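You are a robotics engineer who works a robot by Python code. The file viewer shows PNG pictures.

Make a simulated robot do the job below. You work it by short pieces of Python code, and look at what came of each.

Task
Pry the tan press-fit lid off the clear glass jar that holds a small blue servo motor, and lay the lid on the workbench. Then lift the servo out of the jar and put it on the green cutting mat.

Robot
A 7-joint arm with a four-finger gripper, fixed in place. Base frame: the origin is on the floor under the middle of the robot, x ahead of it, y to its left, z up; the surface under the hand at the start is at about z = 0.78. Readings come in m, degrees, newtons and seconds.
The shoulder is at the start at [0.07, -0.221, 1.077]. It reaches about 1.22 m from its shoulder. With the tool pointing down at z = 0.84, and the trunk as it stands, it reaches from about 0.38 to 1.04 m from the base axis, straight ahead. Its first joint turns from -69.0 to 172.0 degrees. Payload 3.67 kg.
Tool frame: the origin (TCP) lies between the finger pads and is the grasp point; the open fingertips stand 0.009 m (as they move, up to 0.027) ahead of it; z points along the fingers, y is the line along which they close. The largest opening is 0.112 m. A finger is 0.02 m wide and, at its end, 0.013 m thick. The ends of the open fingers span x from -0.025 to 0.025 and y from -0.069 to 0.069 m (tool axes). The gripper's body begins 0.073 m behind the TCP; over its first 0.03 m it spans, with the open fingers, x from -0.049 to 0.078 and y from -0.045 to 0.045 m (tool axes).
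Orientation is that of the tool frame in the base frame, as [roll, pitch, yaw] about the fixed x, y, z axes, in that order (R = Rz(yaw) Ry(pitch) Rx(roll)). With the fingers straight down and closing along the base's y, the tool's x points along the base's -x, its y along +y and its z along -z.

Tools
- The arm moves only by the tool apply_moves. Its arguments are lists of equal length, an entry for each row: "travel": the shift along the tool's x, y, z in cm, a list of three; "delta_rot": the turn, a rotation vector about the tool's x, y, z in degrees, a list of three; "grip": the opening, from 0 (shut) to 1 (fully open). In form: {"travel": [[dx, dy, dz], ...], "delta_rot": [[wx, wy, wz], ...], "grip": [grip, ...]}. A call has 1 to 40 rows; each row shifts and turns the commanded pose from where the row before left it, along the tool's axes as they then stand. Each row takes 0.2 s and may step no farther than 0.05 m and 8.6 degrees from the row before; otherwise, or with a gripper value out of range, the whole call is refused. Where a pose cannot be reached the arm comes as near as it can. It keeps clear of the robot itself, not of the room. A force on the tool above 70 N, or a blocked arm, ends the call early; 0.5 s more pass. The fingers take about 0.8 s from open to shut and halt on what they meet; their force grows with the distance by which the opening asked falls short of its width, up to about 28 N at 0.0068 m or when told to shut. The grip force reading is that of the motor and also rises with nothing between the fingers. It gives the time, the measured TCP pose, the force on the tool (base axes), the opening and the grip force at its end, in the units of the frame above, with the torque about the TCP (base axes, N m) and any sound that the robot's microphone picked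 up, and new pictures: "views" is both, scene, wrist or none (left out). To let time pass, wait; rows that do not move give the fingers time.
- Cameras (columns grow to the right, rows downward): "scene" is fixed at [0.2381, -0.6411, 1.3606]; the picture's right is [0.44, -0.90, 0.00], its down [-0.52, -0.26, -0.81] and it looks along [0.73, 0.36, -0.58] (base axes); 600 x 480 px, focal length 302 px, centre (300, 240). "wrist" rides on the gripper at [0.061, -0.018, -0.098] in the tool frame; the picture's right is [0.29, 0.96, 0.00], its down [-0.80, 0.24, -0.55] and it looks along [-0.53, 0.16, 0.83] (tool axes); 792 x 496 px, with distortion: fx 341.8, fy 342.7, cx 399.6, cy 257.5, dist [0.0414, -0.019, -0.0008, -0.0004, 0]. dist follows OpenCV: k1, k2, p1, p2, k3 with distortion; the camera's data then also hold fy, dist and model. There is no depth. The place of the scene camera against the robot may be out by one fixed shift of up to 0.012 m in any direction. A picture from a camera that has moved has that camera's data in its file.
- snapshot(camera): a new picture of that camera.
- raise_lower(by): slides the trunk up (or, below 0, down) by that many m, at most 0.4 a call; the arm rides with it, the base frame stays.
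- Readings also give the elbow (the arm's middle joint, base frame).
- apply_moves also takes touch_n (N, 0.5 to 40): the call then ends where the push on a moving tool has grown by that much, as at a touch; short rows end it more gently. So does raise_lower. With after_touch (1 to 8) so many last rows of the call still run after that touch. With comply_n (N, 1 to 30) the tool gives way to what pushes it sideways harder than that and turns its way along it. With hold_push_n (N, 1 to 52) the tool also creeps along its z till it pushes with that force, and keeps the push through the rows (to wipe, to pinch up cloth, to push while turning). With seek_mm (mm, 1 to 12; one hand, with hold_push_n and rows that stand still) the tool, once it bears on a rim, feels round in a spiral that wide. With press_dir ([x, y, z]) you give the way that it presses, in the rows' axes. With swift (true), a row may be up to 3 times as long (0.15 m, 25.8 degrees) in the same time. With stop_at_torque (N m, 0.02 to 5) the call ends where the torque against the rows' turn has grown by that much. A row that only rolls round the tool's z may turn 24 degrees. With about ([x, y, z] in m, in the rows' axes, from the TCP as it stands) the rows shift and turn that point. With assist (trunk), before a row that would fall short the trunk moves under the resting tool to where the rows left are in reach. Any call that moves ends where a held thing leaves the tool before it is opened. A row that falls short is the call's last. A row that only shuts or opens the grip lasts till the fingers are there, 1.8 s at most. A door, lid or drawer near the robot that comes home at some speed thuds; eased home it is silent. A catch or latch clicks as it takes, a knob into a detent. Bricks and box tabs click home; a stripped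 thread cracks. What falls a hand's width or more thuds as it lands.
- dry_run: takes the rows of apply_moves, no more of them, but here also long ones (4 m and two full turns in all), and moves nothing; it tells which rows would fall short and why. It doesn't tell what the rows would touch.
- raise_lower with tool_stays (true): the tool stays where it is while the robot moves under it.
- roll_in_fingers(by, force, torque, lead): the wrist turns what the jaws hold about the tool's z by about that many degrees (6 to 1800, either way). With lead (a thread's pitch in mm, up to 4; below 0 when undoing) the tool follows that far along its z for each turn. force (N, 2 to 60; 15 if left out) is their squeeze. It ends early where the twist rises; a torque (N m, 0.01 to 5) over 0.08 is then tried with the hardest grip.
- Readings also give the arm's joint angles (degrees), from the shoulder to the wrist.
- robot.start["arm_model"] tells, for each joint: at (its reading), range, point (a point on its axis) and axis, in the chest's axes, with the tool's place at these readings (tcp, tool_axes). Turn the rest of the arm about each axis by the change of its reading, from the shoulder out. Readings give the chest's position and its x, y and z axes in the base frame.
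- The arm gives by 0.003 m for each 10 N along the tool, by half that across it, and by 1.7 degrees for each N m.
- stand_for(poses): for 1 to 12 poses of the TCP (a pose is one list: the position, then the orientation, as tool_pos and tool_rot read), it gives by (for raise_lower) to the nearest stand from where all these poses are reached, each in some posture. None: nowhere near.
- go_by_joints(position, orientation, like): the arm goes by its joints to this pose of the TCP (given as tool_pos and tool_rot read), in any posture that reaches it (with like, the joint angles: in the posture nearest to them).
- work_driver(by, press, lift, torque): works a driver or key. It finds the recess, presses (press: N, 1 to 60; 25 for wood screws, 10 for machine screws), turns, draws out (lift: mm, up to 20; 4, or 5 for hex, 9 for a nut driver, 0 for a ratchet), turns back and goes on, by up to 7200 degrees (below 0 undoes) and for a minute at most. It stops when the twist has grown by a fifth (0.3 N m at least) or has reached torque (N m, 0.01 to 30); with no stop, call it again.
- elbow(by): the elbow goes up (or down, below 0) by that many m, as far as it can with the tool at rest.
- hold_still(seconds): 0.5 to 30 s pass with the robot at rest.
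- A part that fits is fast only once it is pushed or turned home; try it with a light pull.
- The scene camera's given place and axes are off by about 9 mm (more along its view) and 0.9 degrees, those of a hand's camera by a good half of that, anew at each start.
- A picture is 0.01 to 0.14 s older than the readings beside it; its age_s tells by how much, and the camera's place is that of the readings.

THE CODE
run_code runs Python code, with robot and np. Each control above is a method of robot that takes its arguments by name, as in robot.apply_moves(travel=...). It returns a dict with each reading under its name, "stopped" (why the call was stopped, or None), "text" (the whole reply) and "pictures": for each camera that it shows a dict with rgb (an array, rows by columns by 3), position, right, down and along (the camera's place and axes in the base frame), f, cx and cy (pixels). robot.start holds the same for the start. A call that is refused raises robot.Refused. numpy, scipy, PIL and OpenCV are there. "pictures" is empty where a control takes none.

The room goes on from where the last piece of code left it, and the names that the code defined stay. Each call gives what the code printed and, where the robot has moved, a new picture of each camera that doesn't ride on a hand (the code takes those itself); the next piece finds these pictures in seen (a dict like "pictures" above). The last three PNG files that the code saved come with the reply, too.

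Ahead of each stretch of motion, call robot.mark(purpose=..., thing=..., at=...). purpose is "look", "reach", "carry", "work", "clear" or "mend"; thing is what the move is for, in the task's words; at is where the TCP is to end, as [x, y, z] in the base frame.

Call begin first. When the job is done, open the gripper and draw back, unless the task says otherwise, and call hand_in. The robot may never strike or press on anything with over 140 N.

Request:
begin()

```text
The code runs in /workdir/runs/start0.
time_s: 0.0
tool_pos: [0.7334, 0.0485, 1.114]
tool_rot: [180.0, 0.0, 180.0]
ft_force: [-0.9, -0.4, -0.6]
wrist_torque: [0.02, -0.02, 0.01]
width: 0.112
gripper_force: 0.0
joint angles: [154.6, -10.6, 19.3, 89.8, 1.0, -62.8, 21.5]
elbow: [0.3173, -0.1136, 1.5229]
trunk travel left (down, up): [-0.525, 0.315]
chest position: [0.0003, -0.0002, 1.0778]
chest axes: [[1.0, 0.0, -0.0002], [0.0, 1.0, 0.0001], [0.0002, -0.0001, 1.0]]
at 0 s; pictures: scene
```

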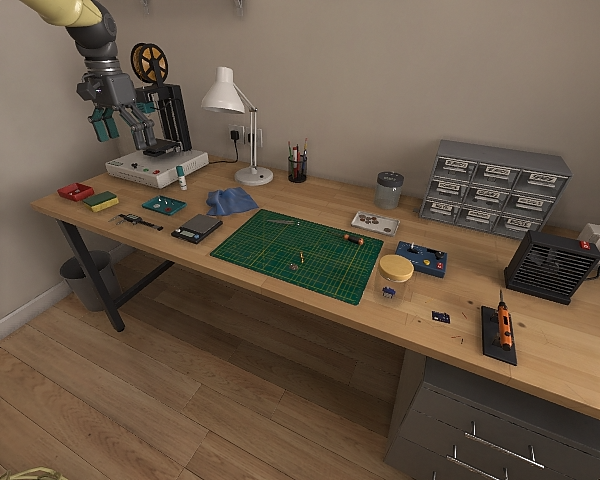

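```python
from PIL import Image
import cv2
print(robot.start.keys())
print(robot.start['text'])
print(robot.start['arm_model'])
s=robot.snapshot(camera='scene'); w=robot.snapshot(camera='wrist')
S=s['pictures']['scene']; W=w['pictures']['wrist']
print({k:v for k,v in S.items() if k!='rgb'});print({k:v for k,v in W.items() if k!='rgb'})
Image.fromarray(S['rgb']).resize((1500,1200),Image.LANCZOS).save('s.png')
Image.fromarray(S['rgb']).crop((340,220,470,340)).resize((1170,1080),Image.LANCZOS).save('sc.png')
Image.fromarray(W['rgb']).save('w.png')
```

```text
dict_keys(['stopped', 'text', 'time_s', 'tool_pos', 'tool_rot', 'ft_force', 'wrist_torque', 'width', 'gripper_force', 'joint angles', 'elbow', 'trunk travel left (down, up)', 'chest position', 'chest axes', 'pictures', 'arm_model'])
time_s: 0.0
tool_pos: [0.7334, 0.0485, 1.114]
tool_rot: [180.0, 0.0, 180.0]
ft_force: [-0.9, -0.4, -0.6]
wrist_torque: [0.02, -0.02, 0.01]
width: 0.112
gripper_force: 0.0
joint angles: [154.6, -10.6, 19.3, 89.8, 1.0, -62.8, 21.5]
elbow: [0.3173, -0.1136, 1.5229]
trunk travel left (down, up): [-0.525, 0.315]
chest position: [0.0003, -0.0002, 1.0778]
chest axes: [[1.0, 0.0, -0.0002], [0.0, 1.0, 0.0001], [0.0002, -0.0001, 1.0]]
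{'at': [154.59, -10.6, 19.3, 89.82, 0.97, -62.8, 21.47], 'range': [[-66.0, 170.0], [-23.0, 147.0], [-147.0, 147.0], [2.0, 144.0], [-164.0, 164.0], [-115.0, 115.0], [-172.0, 172.0]], 'point': [[0.0698, -0.136, 0.0001], [0.0698, -0.2213, 0.0001], [0.1356, -0.1926, 0.1386], [0.3193, -0.1138, 0.445], [0.4617, -0.0571, 0.4074], [0.7319, 0.0491, 0.2582], [0.7319, 0.0491, 0.2032]], 'axis': [[0.0, -1.0, 0.0001], [0.9034, -0.0001, -0.4289], [0.4216, 0.184, 0.8879], [-0.3731, 0.9277, -0.0151], [0.8278, 0.3254, -0.4569], [0.3659, -0.9306, 0.0001], [0.0002, 0.0, -1.0]], 'slides': [False, False, False, False, False, False, False], 'tcp': [0.732, 0.0491, 0.0367], 'tool_axes': [[-1.0, 0.0, -0.0002], [0.0, 1.0, 0.0], [0.0002, 0.0, -1.0]]}
{'position': array([ 0.2381, -0.6411,  1.3606]), 'right': array([ 0.4433, -0.8964,  0.    ]), 'down': array([-0.5209, -0.2576, -0.8138]), 'along': array([ 0.7295,  0.3607, -0.5811]), 'f': 302.3, 'cx': 300.0, 'cy': 240.0, 'age_s': 0.05}
{'position': array([0.6719, 0.0297, 1.2121]), 'right': array([-2.892e-01,  9.573e-01, -5.000e-04]), 'down': array([0.7971, 0.2411, 0.5536]), 'along': array([ 0.5301,  0.1598, -0.8328]), 'f': 341.8, 'cx': 399.6, 'cy': 257.5, 'fy': 342.7, 'dist': array([ 0.0414, -0.019 , -0.0008, -0.0004,  0.    ]), 'model': 'radial', 'age_s': 0.047}
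at 0 s; pictures: s.png, sc.png, w.png
```

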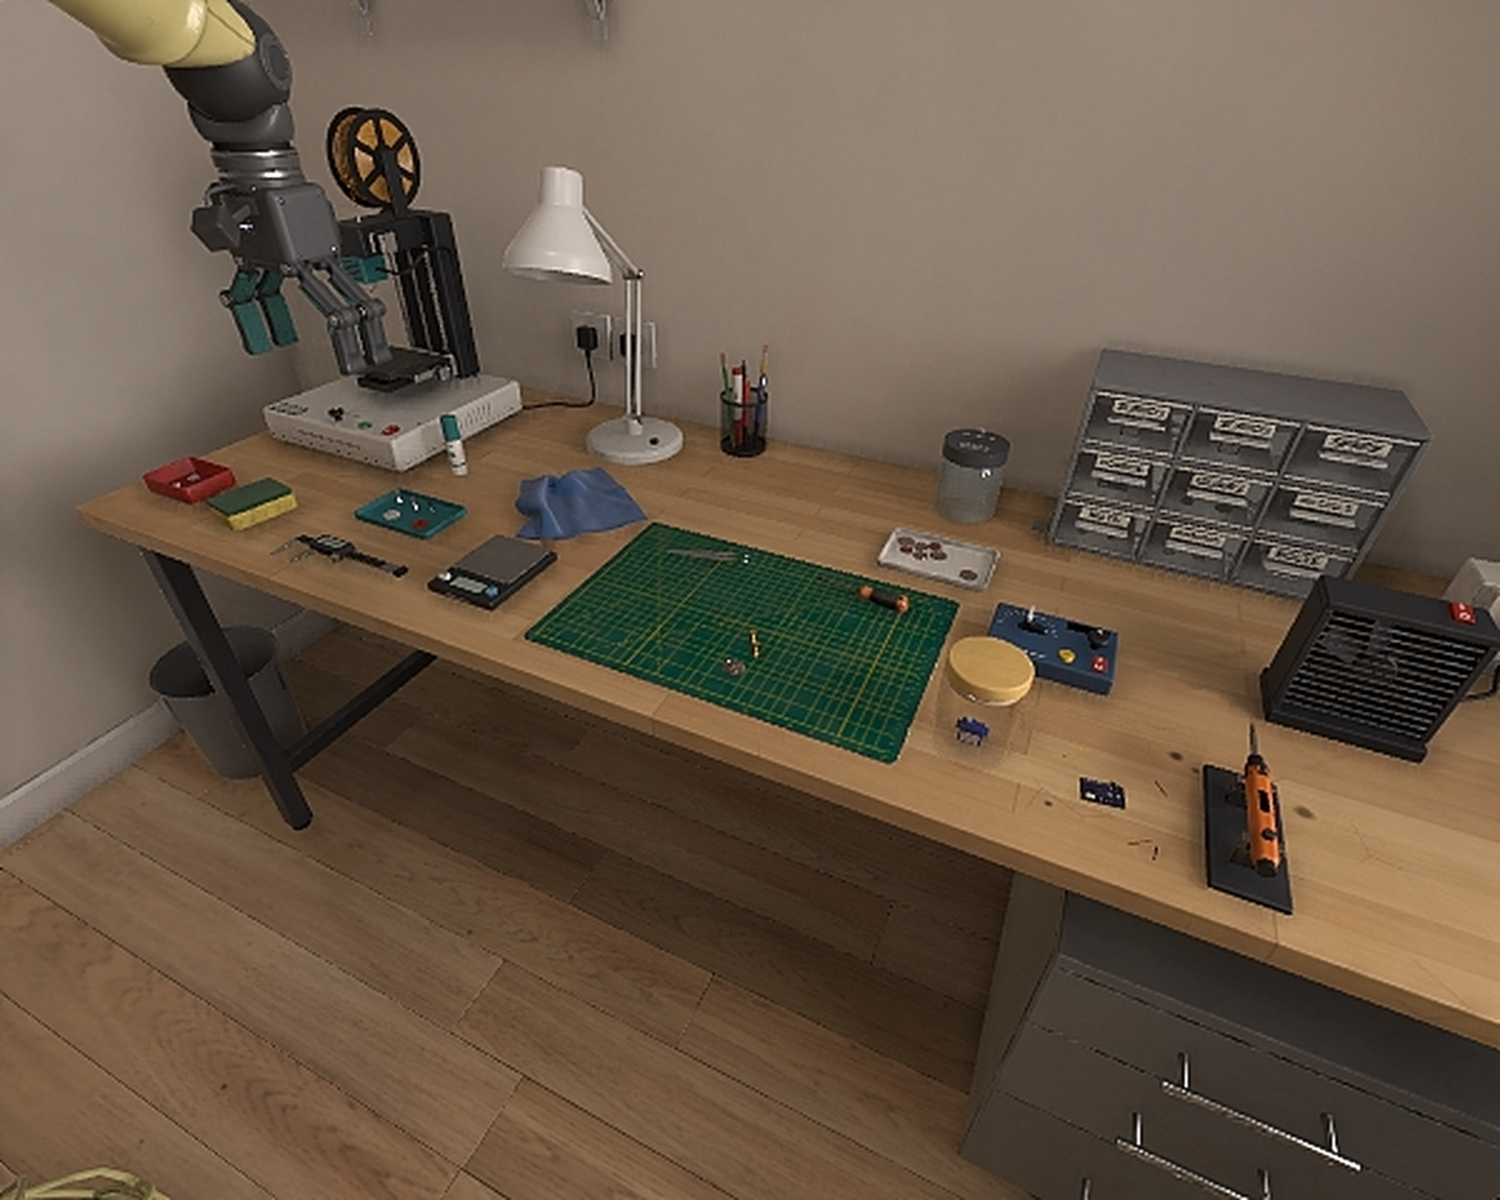

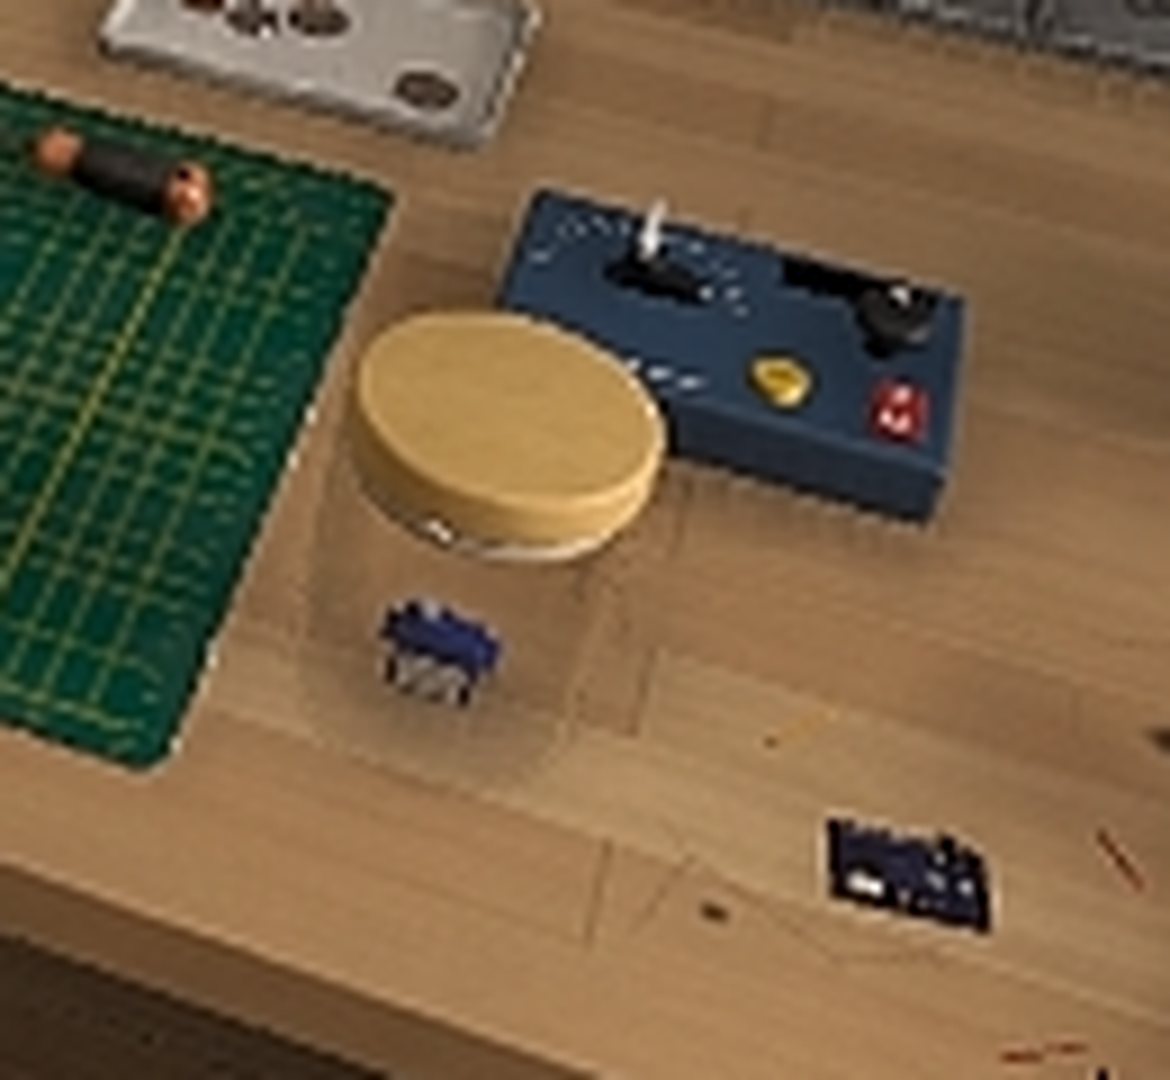

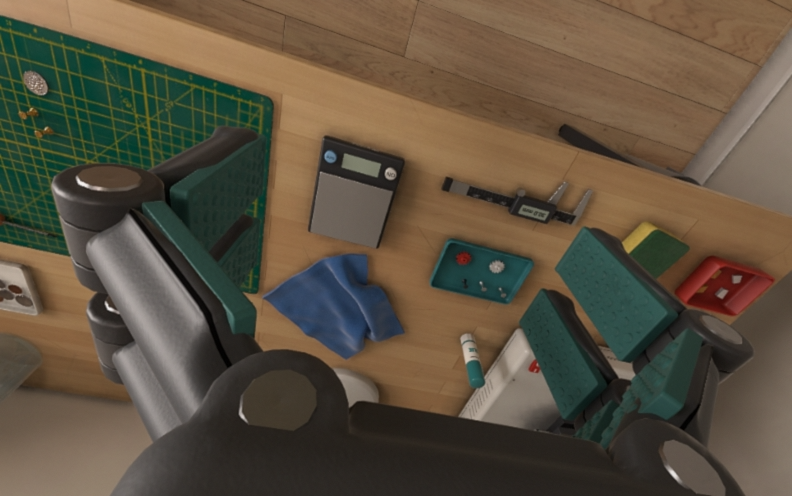

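```python
from scipy.spatial.transform import Rotation as Rot
def ray(C,u,v):
    if 'dist' in C:
        K=np.array([[C['f'],0,C['cx']],[0,C['fy'],C['cy']],[0,0,1]])
        x,y=cv2.undistortPoints(np.array([[[u,v]]],float),K,np.array(C['dist']))[0,0]
    else:
        x=(u-C['cx'])/C['f'];y=(v-C['cy'])/C['f']
    d=C['along']+x*C['right']+y*C['down']
    return d/np.linalg.norm(d)
def hit(C,u,v,z):
    d=ray(C,u,v);return C['position']+d*(z-C['position'][2])/d[2]
def proj(C,P):
    P=np.atleast_2d(P)-C['position']
    x=P@C['right']/(P@C['along']);y=P@C['down']/(P@C['along'])
    if 'dist' in C:
        k1,k2,p1,p2,k3=C['dist'];r2=x*x+y*y;g=1+k1*r2+k2*r2**2+k3*r2**3
        x,y=x*g+2*p1*x*y+p2*(r2+2*x*x),y*g+p1*(r2+2*y*y)+2*p2*x*y
    return np.stack([C['cx']+C['f']*x,C['cy']+C.get('fy',C['f'])*y],1)
def tri(obs):
    A=np.zeros((3,3));b=np.zeros(3)
    for C,u,v in obs:
        d=ray(C,u,v);M=np.eye(3)-np.outer(d,d);A+=M;b+=M@C['position']
    P=np.linalg.solve(A,b)
    return P,[np.round(proj(C,P)[0]-[u,v],1) for C,u,v in obs]
np.set_printoptions(precision=4,suppress=True)
# average several scene frames
Ss=[robot.snapshot(camera='scene')['pictures']['scene']['rgb'].astype(float) for i in range(8)]
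S0=dict(S);S0['rgb']=np.mean(Ss,0).astype(np.uint8);W0=W
def crop(C,box,k,name,pts=None):
    im=Image.fromarray(C['rgb']).crop(box).resize(((box[2]-box[0])*k,(box[3]-box[1])*k),Image.BICUBIC)
    a=np.array(im)
    if pts is not None:
        for p in pts:
            cv2.circle(a,(int(round((p[0]+.5-box[0])*k)),int(round((p[1]+.5-box[1])*k))),1,(255,0,0),-1)
    Image.fromarray(a).save(name)
crop(S0,(360,245,430,315),15,'sc.png')
f=lambda x,y:(340+x/9-.5,220+y/9-.5)
for z in (0.78,0.8):
    print('servo',hit(S,*f(435,690),z))
for z in (.85,.86,.87,.88,.89,.9):
    print(z,hit(S,*f(510,403),z), np.linalg.norm(hit(S,*f(357,375),z)-hit(S,*f(667,435),z)))
print('mat',[hit(S,x/2.5,y/2.5,.78) for x,y in [(525,637),(653,522),(960,602),(893,763)]])
print(tri([(S,525/2.5,637/2.5),(W,273,97)]), tri([(S,734/2.5,667/2.5),(W,35,83)]),tri([(S,421/2.5,524/2.5),(W,463,258)]))
```

```text
servo [ 0.8419 -0.5996  0.78  ]
servo [ 0.8211 -0.601   0.8   ]
0.85 [ 0.8926 -0.5978  0.85  ] 0.08720296706378688
0.86 [ 0.8798 -0.5986  0.86  ] 0.08549511420315668
0.87 [ 0.867  -0.5995  0.87  ] 0.08378726134252622
0.88 [ 0.8542 -0.6003  0.88  ] 0.08207940848189581
0.89 [ 0.8414 -0.6012  0.89  ] 0.0803715556212655
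0.9 [ 0.8285 -0.602   0.9   ] 0.07866370276063504
mat [array([ 0.773 , -0.0661,  0.78  ]), array([ 1.0865, -0.0544,  0.78  ]), array([ 1.0855, -0.5307,  0.78  ]), array([ 0.776 , -0.5371,  0.78  ])]
(array([ 0.7676, -0.0818,  0.795 ]), [array([ 2.1, -1.5]), array([ 4.3, -5.3])]) (array([ 0.8325, -0.3301,  0.7911]), [array([ 1.1, -1.4]), array([ 3.2, -3.6])]) (array([0.8814, 0.1896, 0.8269]), [array([ 2.9, -1.8]), array([ 6. , -6.3])])
at 0 s; pictures: sc.png
```

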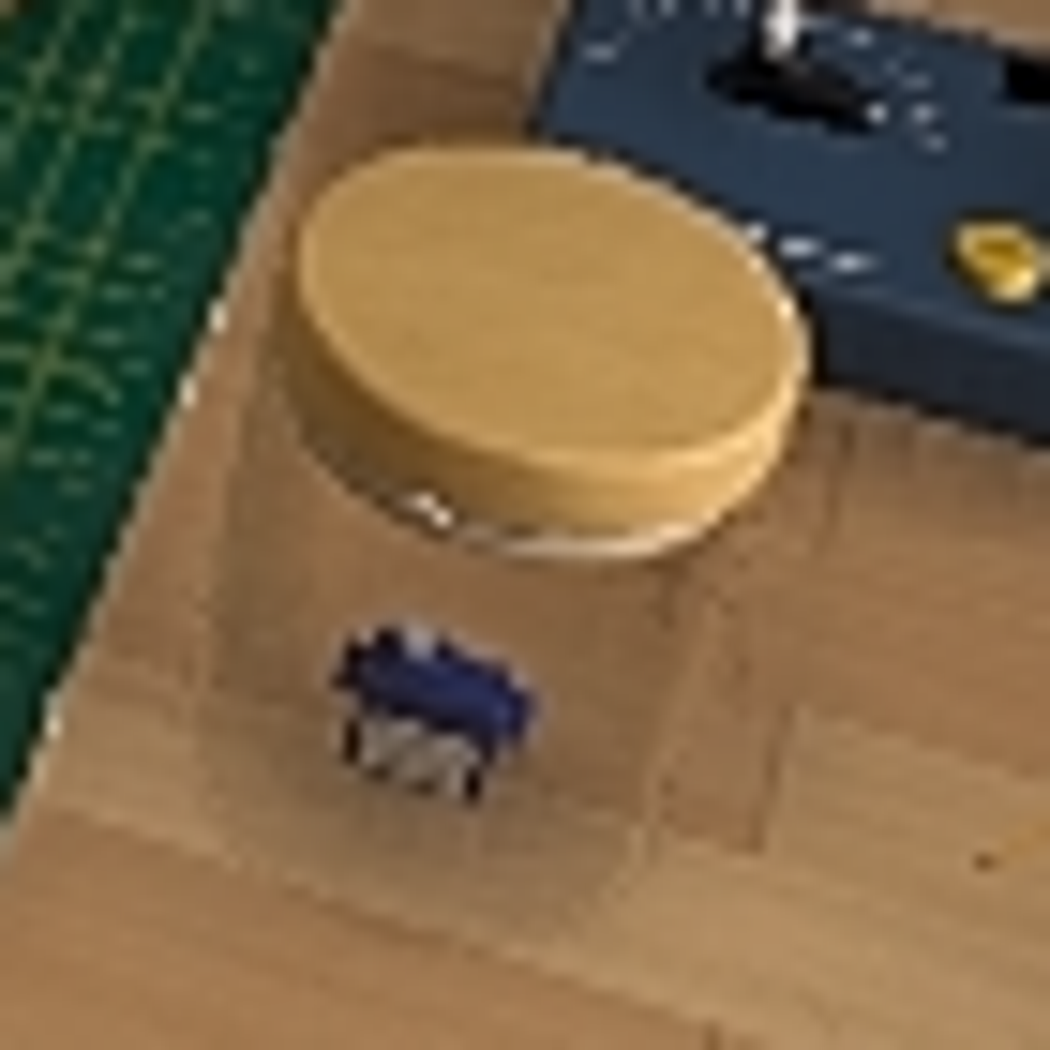

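```python
last=robot.start
def RM(rpy): return Rot.from_euler('xyz',rpy,degrees=True)
def down(yaw): return RM([180,0,yaw])
cmd={'p':np.array(last['tool_pos']),'R':RM(last['tool_rot']),'g':1.0}
def rows_from(poses,p,R):
    T=[];D=[];G=[]
    for q,Q,g in poses:
        T.append((R.inv().apply(q-p)*100).tolist());D.append(np.degrees((R.inv()*Q).as_rotvec()).tolist());G.append(float(g));p,R=q,Q
    return dict(travel=T,delta_rot=D,grip=G)
def line(p0,R0,g0,p1,R1,g1,step=.035,ang=6,n=None,ease=True):
    p1=np.array(p1,float);rv=(R0.inv()*R1).as_rotvec()
    if n is None: n=max(1,int(np.ceil((1.3 if ease else 1)*max(np.linalg.norm(p1-p0)/step,np.degrees(np.linalg.norm(rv))/ang))))
    out=[]
    for i in range(1,n+1):
        t=i/n
        if ease:t=t*t*(3-2*t)
        out.append((p0+(p1-p0)*t,R0*Rot.from_rotvec(rv*t),g0+(g1-g0)*t))
    return out
def brief(r):
    print({k:r[k] for k in ('stopped','time_s','tool_pos','tool_rot','ft_force','wrist_torque','width','gripper_force') if k in r},[l for l in r['text'].split('\n') if 'sound' in l.lower() or 'hear' in l.lower()])
def run(poses,views='wrist',**kw):
    global last
    r=robot.apply_moves(**rows_from(poses,cmd['p'],cmd['R']),views=views,**kw);last=r
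    if r['stopped']:
        cmd['p']=np.array(r['tool_pos']);cmd['R']=RM(r['tool_rot']);cmd['g']=poses[-1][2]
    else: cmd['p'],cmd['R'],cmd['g']=poses[-1]
    brief(r);return r
def go(p=None,R=None,g=None,step=.035,ang=6,n=None,ease=True,**kw):
    return run(line(cmd['p'],cmd['R'],cmd['g'],cmd['p'] if p is None else p,cmd['R'] if R is None else R,cmd['g'] if g is None else g,step,ang,n,ease),**kw)
print(robot.stand_for(poses=[[.84,-.6,.82,180,0,90],[.84,-.6,1.0,180,0,90],[.92,-.77,.8,180,0,90],[.87,-.45,.81,180,0,90]])['text'])
P=line(cmd['p'],cmd['R'],1,[.825,-.46,.985],down(90),1)
d=robot.dry_run(**rows_from(P,cmd['p'],cmd['R']));print(len(P),d['text'])
```

```text
by: None
20 every row is in reach
at 0 s; pictures: scene
```

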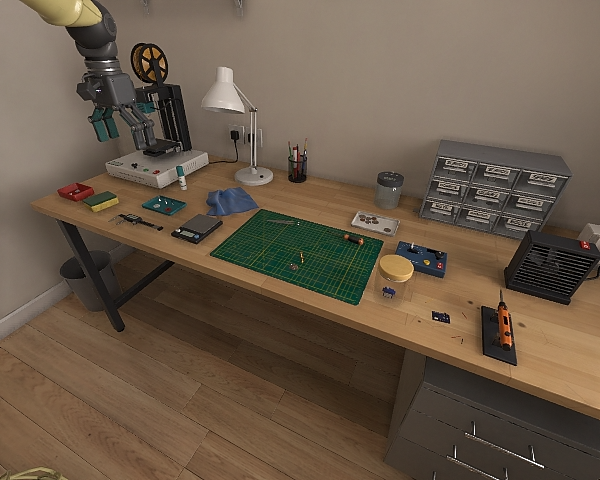

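```python
for p in [[.84,-.6,.82],[.84,-.6,1.0],[.92,-.77,.8],[.87,-.45,.81],[.88,-.72,.8],[.86,-.70,.8],[.77,-.68,.8],[.88,-.76,.8]]:
    print(p,robot.stand_for(poses=[p+[180,0,90]])['text'])
for nm,(x,y) in dict(pcb=(1103,793),wire=(1160,788),ow=(1070,752),w2=(1140,843),boxfl=(1110,695),solder1=(1205,765),solder2=(1207,885),edge1=(1000,848),edge2=(1277,943)).items(): print(nm,hit(S,x/2.5,y/2.5,.78))
```

```text
[0.84, -0.6, 0.82] by: 0.0
[0.84, -0.6, 1.0] by: 0.1
[0.92, -0.77, 0.8] by: None
[0.87, -0.45, 0.81] by: 0.0
[0.88, -0.72, 0.8] by: -0.1
[0.86, -0.7, 0.8] by: 0.0
[0.77, -0.68, 0.8] by: 0.0
[0.88, -0.76, 0.8] by: None
pcb [ 0.8295 -0.7322  0.78  ]
wire [ 0.8608 -0.7817  0.78  ]
ow [ 0.8714 -0.6962  0.78  ]
w2 [ 0.7829 -0.7684  0.78  ]
boxfl [ 0.9816 -0.7249  0.78  ]
solder1 [ 0.9135 -0.8211  0.78  ]
solder2 [ 0.7619 -0.8232  0.78  ]
edge1 [ 0.7209 -0.655   0.78  ]
edge2 [ 0.7281 -0.874   0.78  ]
at 0 s; pictures: scene
```

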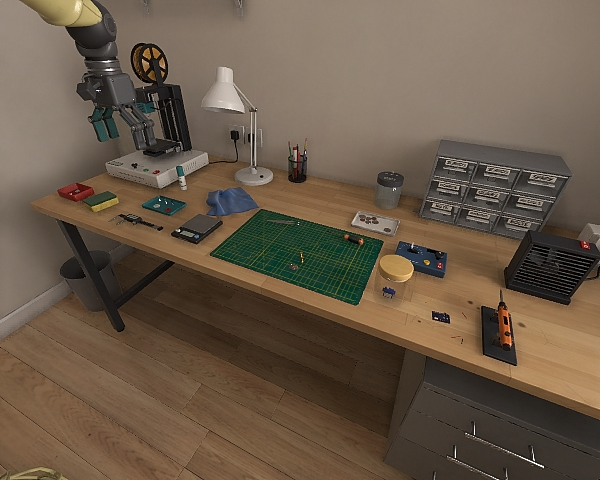

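```python
def dry(pts):
    P=[(np.array(p,float),R,1) for p,R in pts]
    print(robot.dry_run(**rows_from(P,cmd['p'],cmd['R']))['text'])
for yaw in (90,135,180,270):
    print('yaw',yaw)
    dry([([.825,-.46,.985],down(yaw)),([.84,-.6,.96],down(yaw)),([.84,-.6,.88],down(yaw)),([.84,-.6,.93],down(yaw)),([.775,-.68,.93],down(yaw)),([.775,-.68,.8],down(yaw)),([.775,-.68,.93],down(yaw)),([.84,-.6,.93],down(yaw)),([.84,-.6,.82],down(yaw)),([.84,-.6,.96],down(yaw)),([.84,-.6,1.0],down(yaw)),([.92,-.76,.8],down(yaw))])
```

```text
yaw 90
would fall short: row 12 (row 12: the arm is stretched; short by 0.005 m and 0.0 degrees; no clear posture reaches the last pose from here; it does with the tool turned by [0.0, -30.0, 0.0] degrees about the base axes; with assist the robot looks for a place from which the rows are in reach)
yaw 135
would fall short: row 12 (row 12: the arm is stretched; short by 0.006 m and 0.0 degrees; no clear posture reaches the last pose from here; it does with the tool turned by [0.0, -30.0, 0.0] degrees about the base axes; with assist the robot looks for a place from which the rows are in reach)
yaw 180
would fall short: row 12 (row 12: the arm is stretched; short by 0.005 m and 0.0 degrees; no clear posture reaches the last pose from here; it does with the tool turned by [0.0, -30.0, 0.0] degrees about the base axes; with assist the robot looks for a place from which the rows are in reach)
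yaw 270
would fall short: row 12 (row 12: the arm is stretched; short by 0.006 m and 0.0 degrees; no clear posture reaches the last pose from here; it does with the tool turned by [0.0, -30.0, 0.0] degrees about the base axes; with assist the robot looks for a place from which the rows are in reach)
at 0 s; pictures: scene
```

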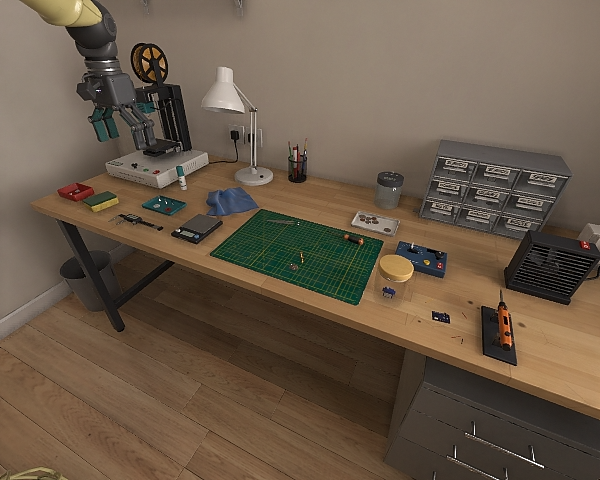

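```python
robot.mark(purpose='reach',thing='tan press-fit lid',at=[.84,-.6,.885])
r=go([.83,-.48,.975],down(90),1)
print(r['text'])
def snap(cam='wrist',n=4):
    L=[robot.snapshot(camera=cam)['pictures'][cam] for i in range(n)]
    C=dict(L[-1]);C['rgb']=np.mean([l['rgb'].astype(float) for l in L],0).round().astype(np.uint8);return C
W1=snap();S1=snap('scene');r1=r
crop(W1,(0,0,792,496),2,'w.png');crop(S1,(280,100,460,320),5,'sc.png')
```

```text
{'stopped': None, 'time_s': 4.7, 'tool_pos': [0.8287, -0.4808, 0.9746], 'tool_rot': [-180.0, -0.1, 90.1], 'ft_force': [0.6, 0.4, 0.0], 'wrist_torque': [-0.05, -0.01, 0.0], 'width': 0.112, 'gripper_force': 0.0} []
time_s: 4.7
tool_pos: [0.8287, -0.4808, 0.9746]
tool_rot: [-180.0, -0.1, 90.1]
ft_force: [0.6, 0.4, 0.0]
wrist_torque: [-0.05, -0.01, 0.0]
width: 0.112
gripper_force: 0.0
joint angles: [136.1, 5.8, -22.9, 80.5, 14.2, -57.5, 61.4]
elbow: [0.4529, -0.2904, 1.4258]
joints allow a turn about the tool's z of: [140.0, -280.0]
trunk travel left (down, up): [-0.525, 0.315]
chest position: [0.0002, -0.0004, 1.0779]
chest axes: [[1.0, 0.0, -0.0001], [0.0, 1.0, 0.0003], [0.0001, -0.0003, 1.0]]
at 5 s; pictures: scene, w.png, sc.png
```

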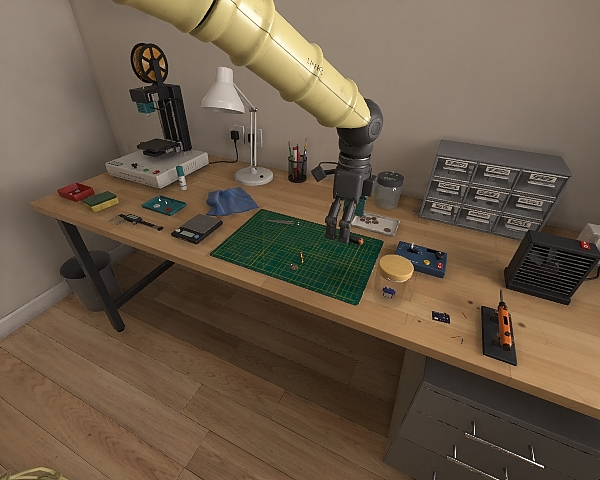

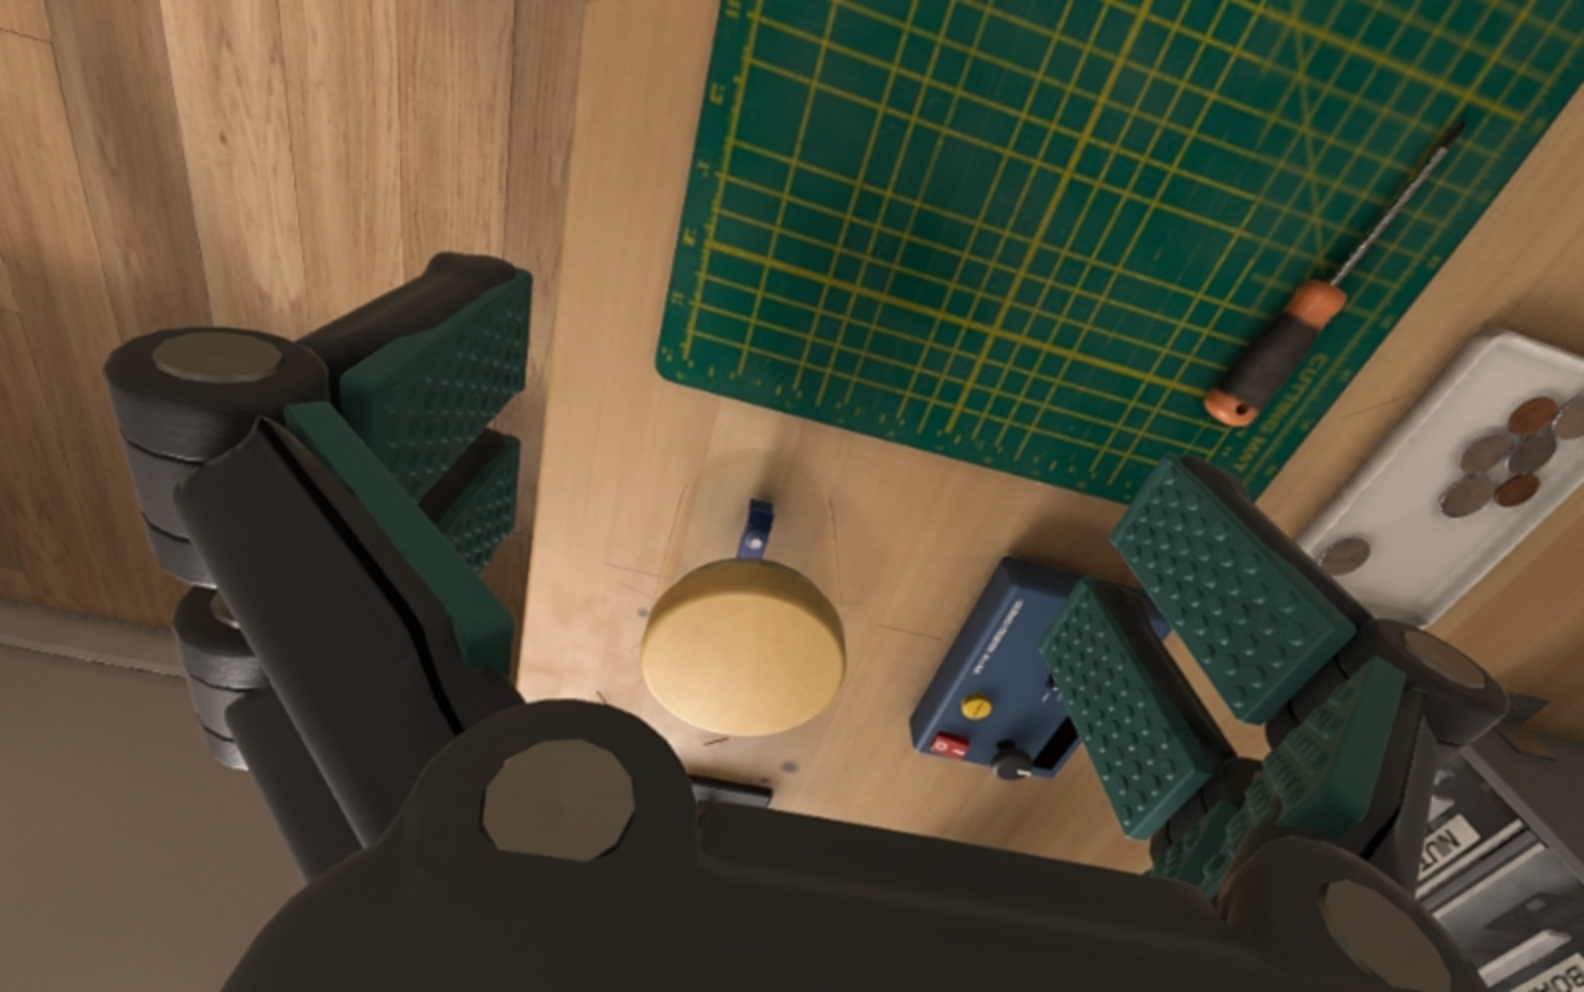

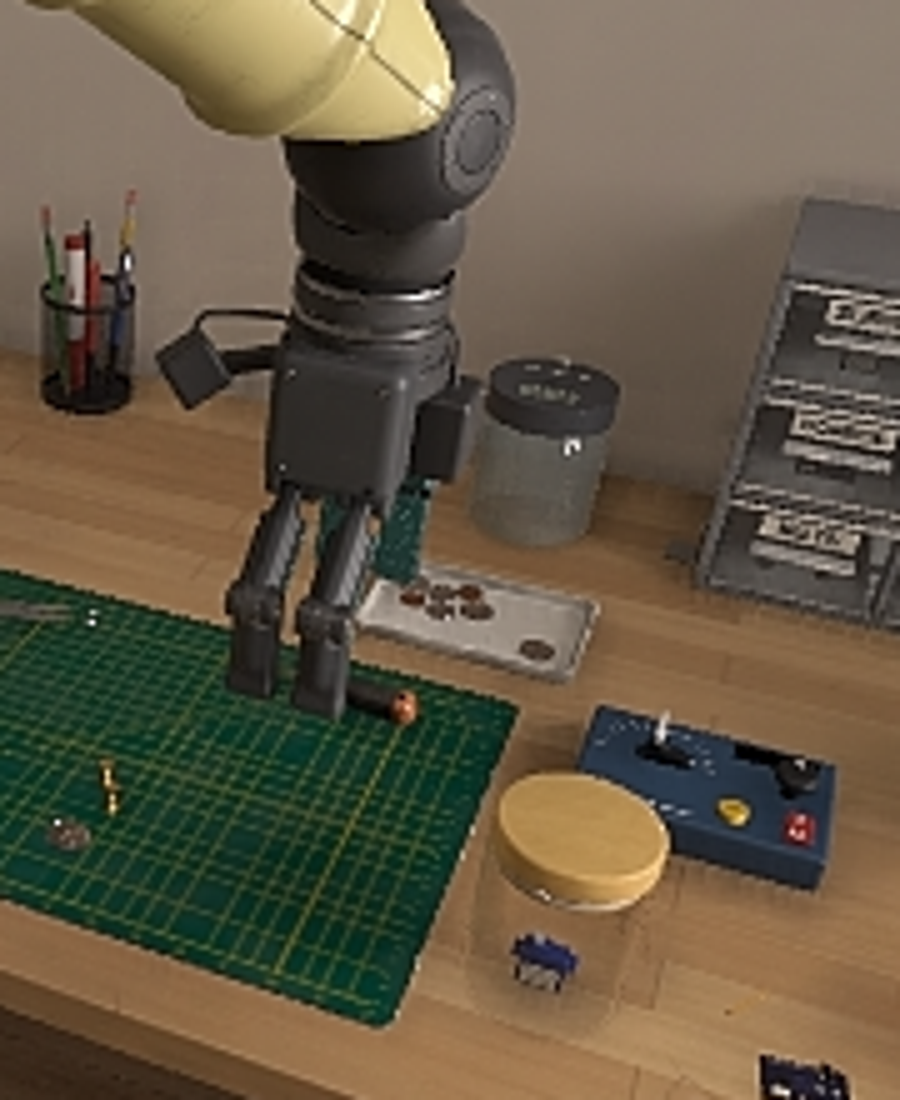

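```python
def toolpts(r,pts): return RM(r['tool_rot']).apply(pts)+np.array(r['tool_pos'])
tips=np.array([[x,y,.009] for y in(-.069,-.056,.056,.069) for x in(.025,.005,-.005,-.025)])
print(np.c_[tips,proj(W1,toolpts(r1,tips))*2])
def crop(C,box,k,name,pts=None,gain=None,rad=2):
    a=C['rgb'][box[1]:box[3],box[0]:box[2]].astype(float)
    if gain: a=(a-a.mean((0,1)))*gain+128
    a=cv2.resize(a,None,fx=k,fy=k,interpolation=cv2.INTER_CUBIC).clip(0,255).astype(np.uint8)
    if pts is not None:
        for p in pts:
            cv2.circle(a,(int(round((p[0]+.5-box[0])*k)),int(round((p[1]+.5-box[1])*k))),rad,(255,0,0),-1)
    Image.fromarray(a).save(name)
crop(W1,(150,100,700,430),3,'w.png',proj(W1,toolpts(r1,tips)))
crop(S1,(310,180,380,250),14,'sc.png',proj(S1,toolpts(r1,tips)))
crop(W1,(300,210,445,380),7,'w2.png')
```

```text
[[   0.025    -0.069     0.009   395.1987  221.1567]
 [   0.005    -0.069     0.009   398.6652  348.3739]
 [  -0.005    -0.069     0.009   399.9987  403.0957]
 [  -0.025    -0.069     0.009   402.0184  498.702 ]
 [   0.025    -0.056     0.009   487.9436  249.364 ]
 [   0.005    -0.056     0.009   482.6246  371.1627]
 [  -0.005    -0.056     0.009   480.1596  423.7015]
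 [  -0.025    -0.056     0.009   475.5475  515.7605]
 [   0.025     0.056     0.009  1142.0596  443.2363]
 [   0.005     0.056     0.009  1083.5864  532.333 ]
 [  -0.005     0.056     0.009  1057.9431  571.592 ]
 [  -0.025     0.056     0.009  1012.4217  641.6191]
 [   0.025     0.069     0.009  1206.7037  461.8154]
 [   0.005     0.069     0.009  1143.7269  548.2474]
 [  -0.005     0.069     0.009  1116.0536  586.4   ]
 [  -0.025     0.069     0.009  1066.8733  654.5407]]
at 5 s; pictures: w.png, sc.png, w2.png
```

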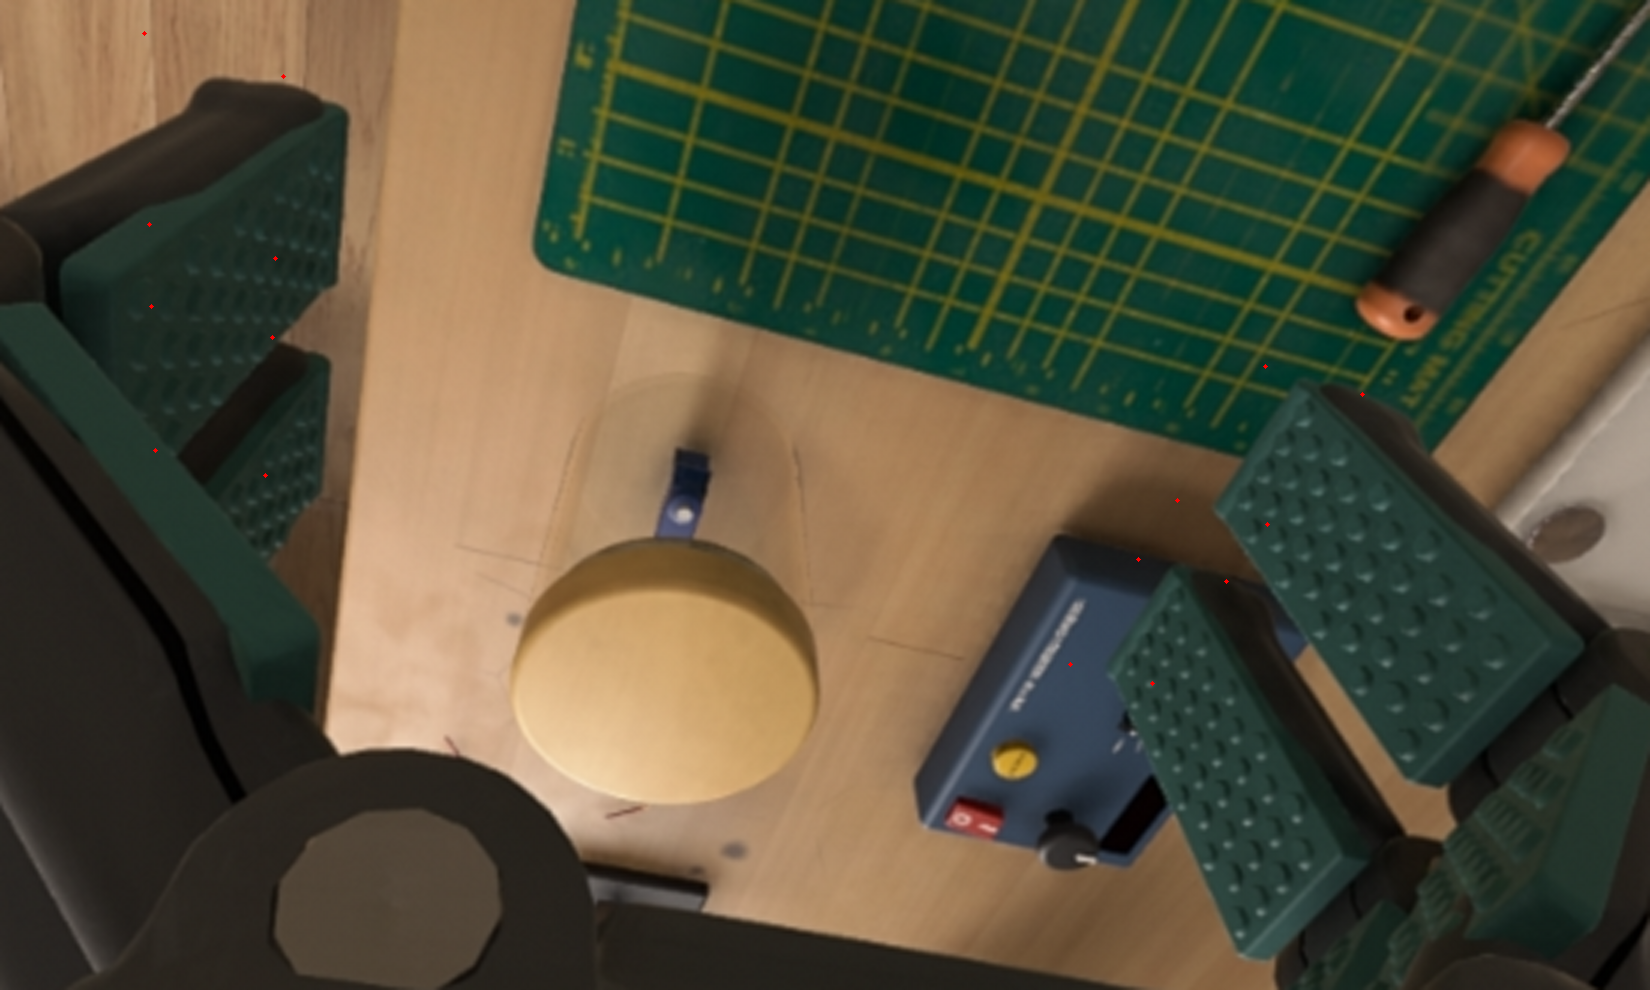

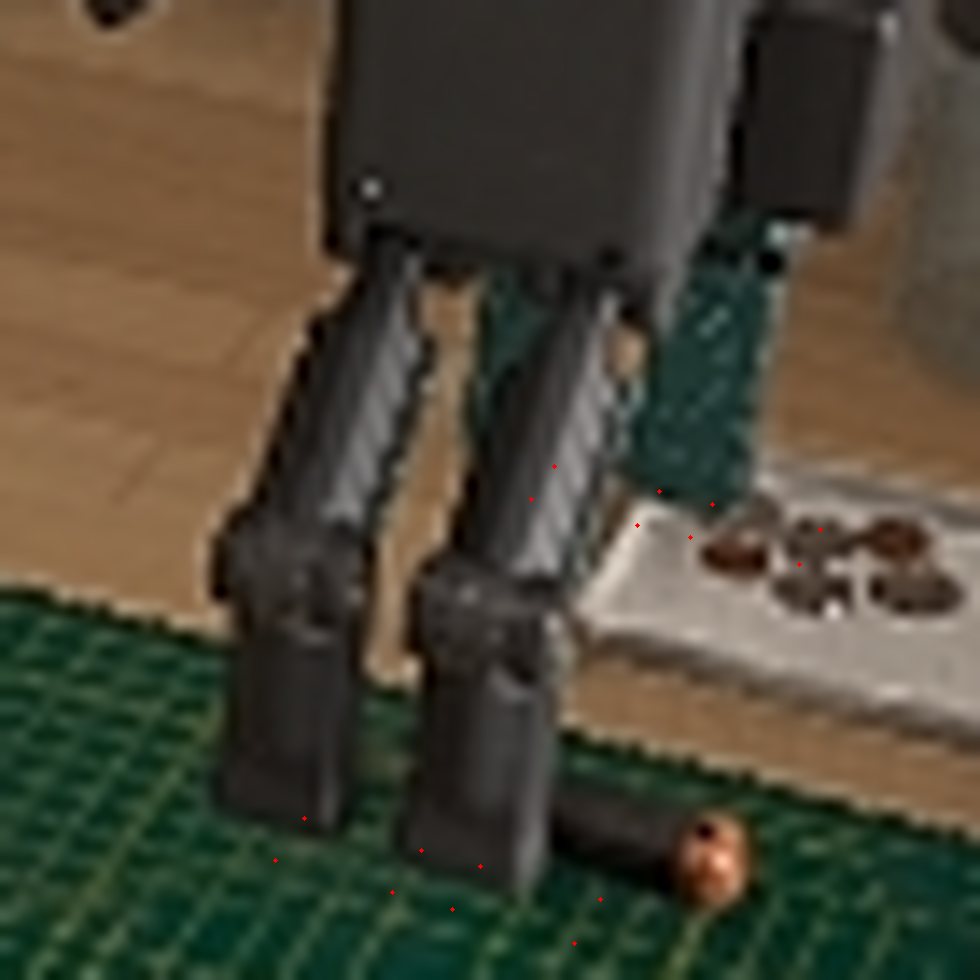

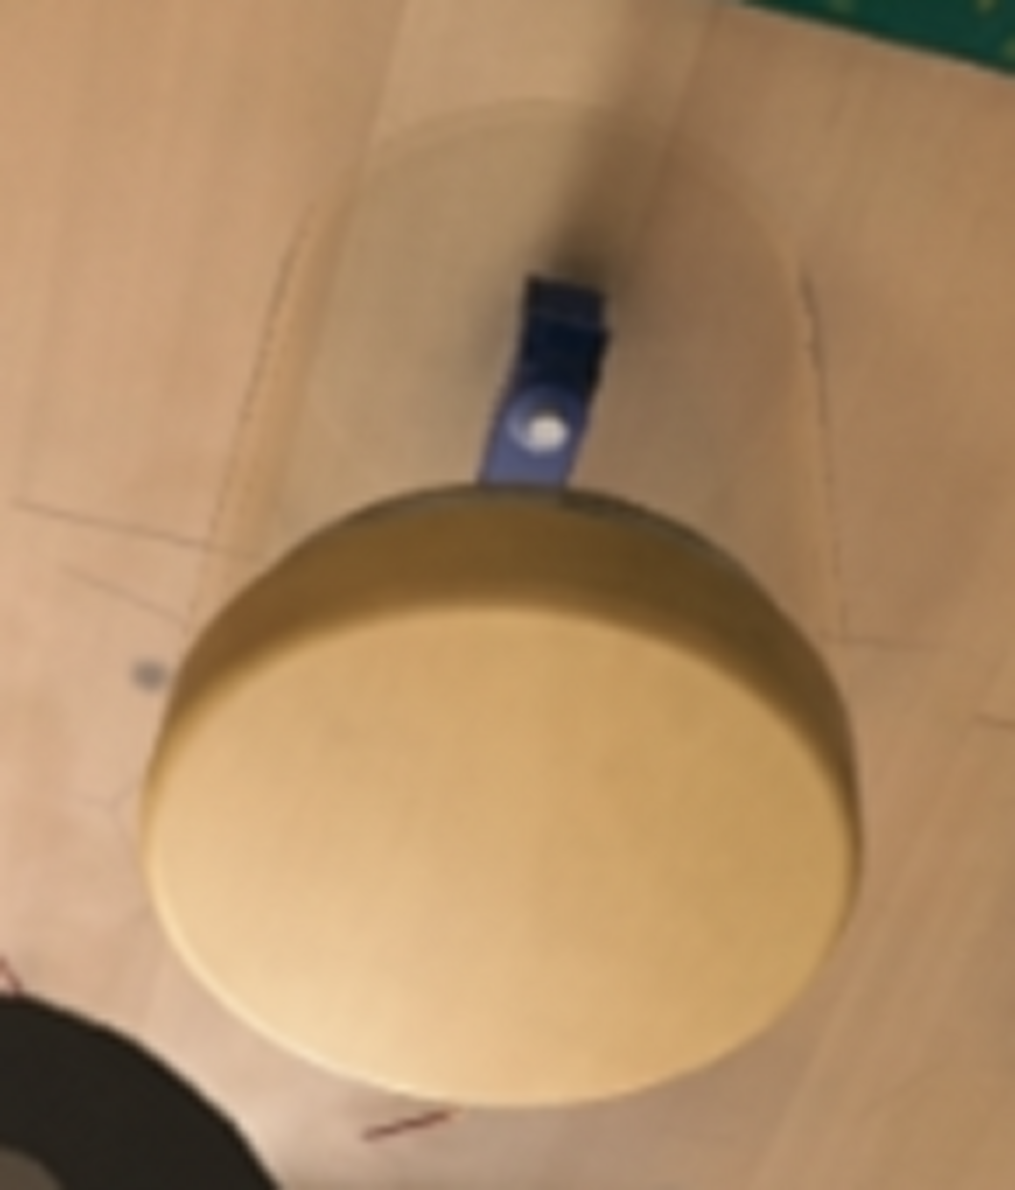

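```python
def gam(C,g=.6):
    D=dict(C);D['rgb']=(255*(C['rgb']/255.)**g).astype(np.uint8);return D
crop(gam(W1),(150,110,290,310),6,'a.png')
crop(gam(W1),(505,215,705,430),6,'b.png')
crop(gam(W0),(505,215,705,430),6,'c.png')
```

```text
at 5 s; pictures: a.png, b.png, c.png
```

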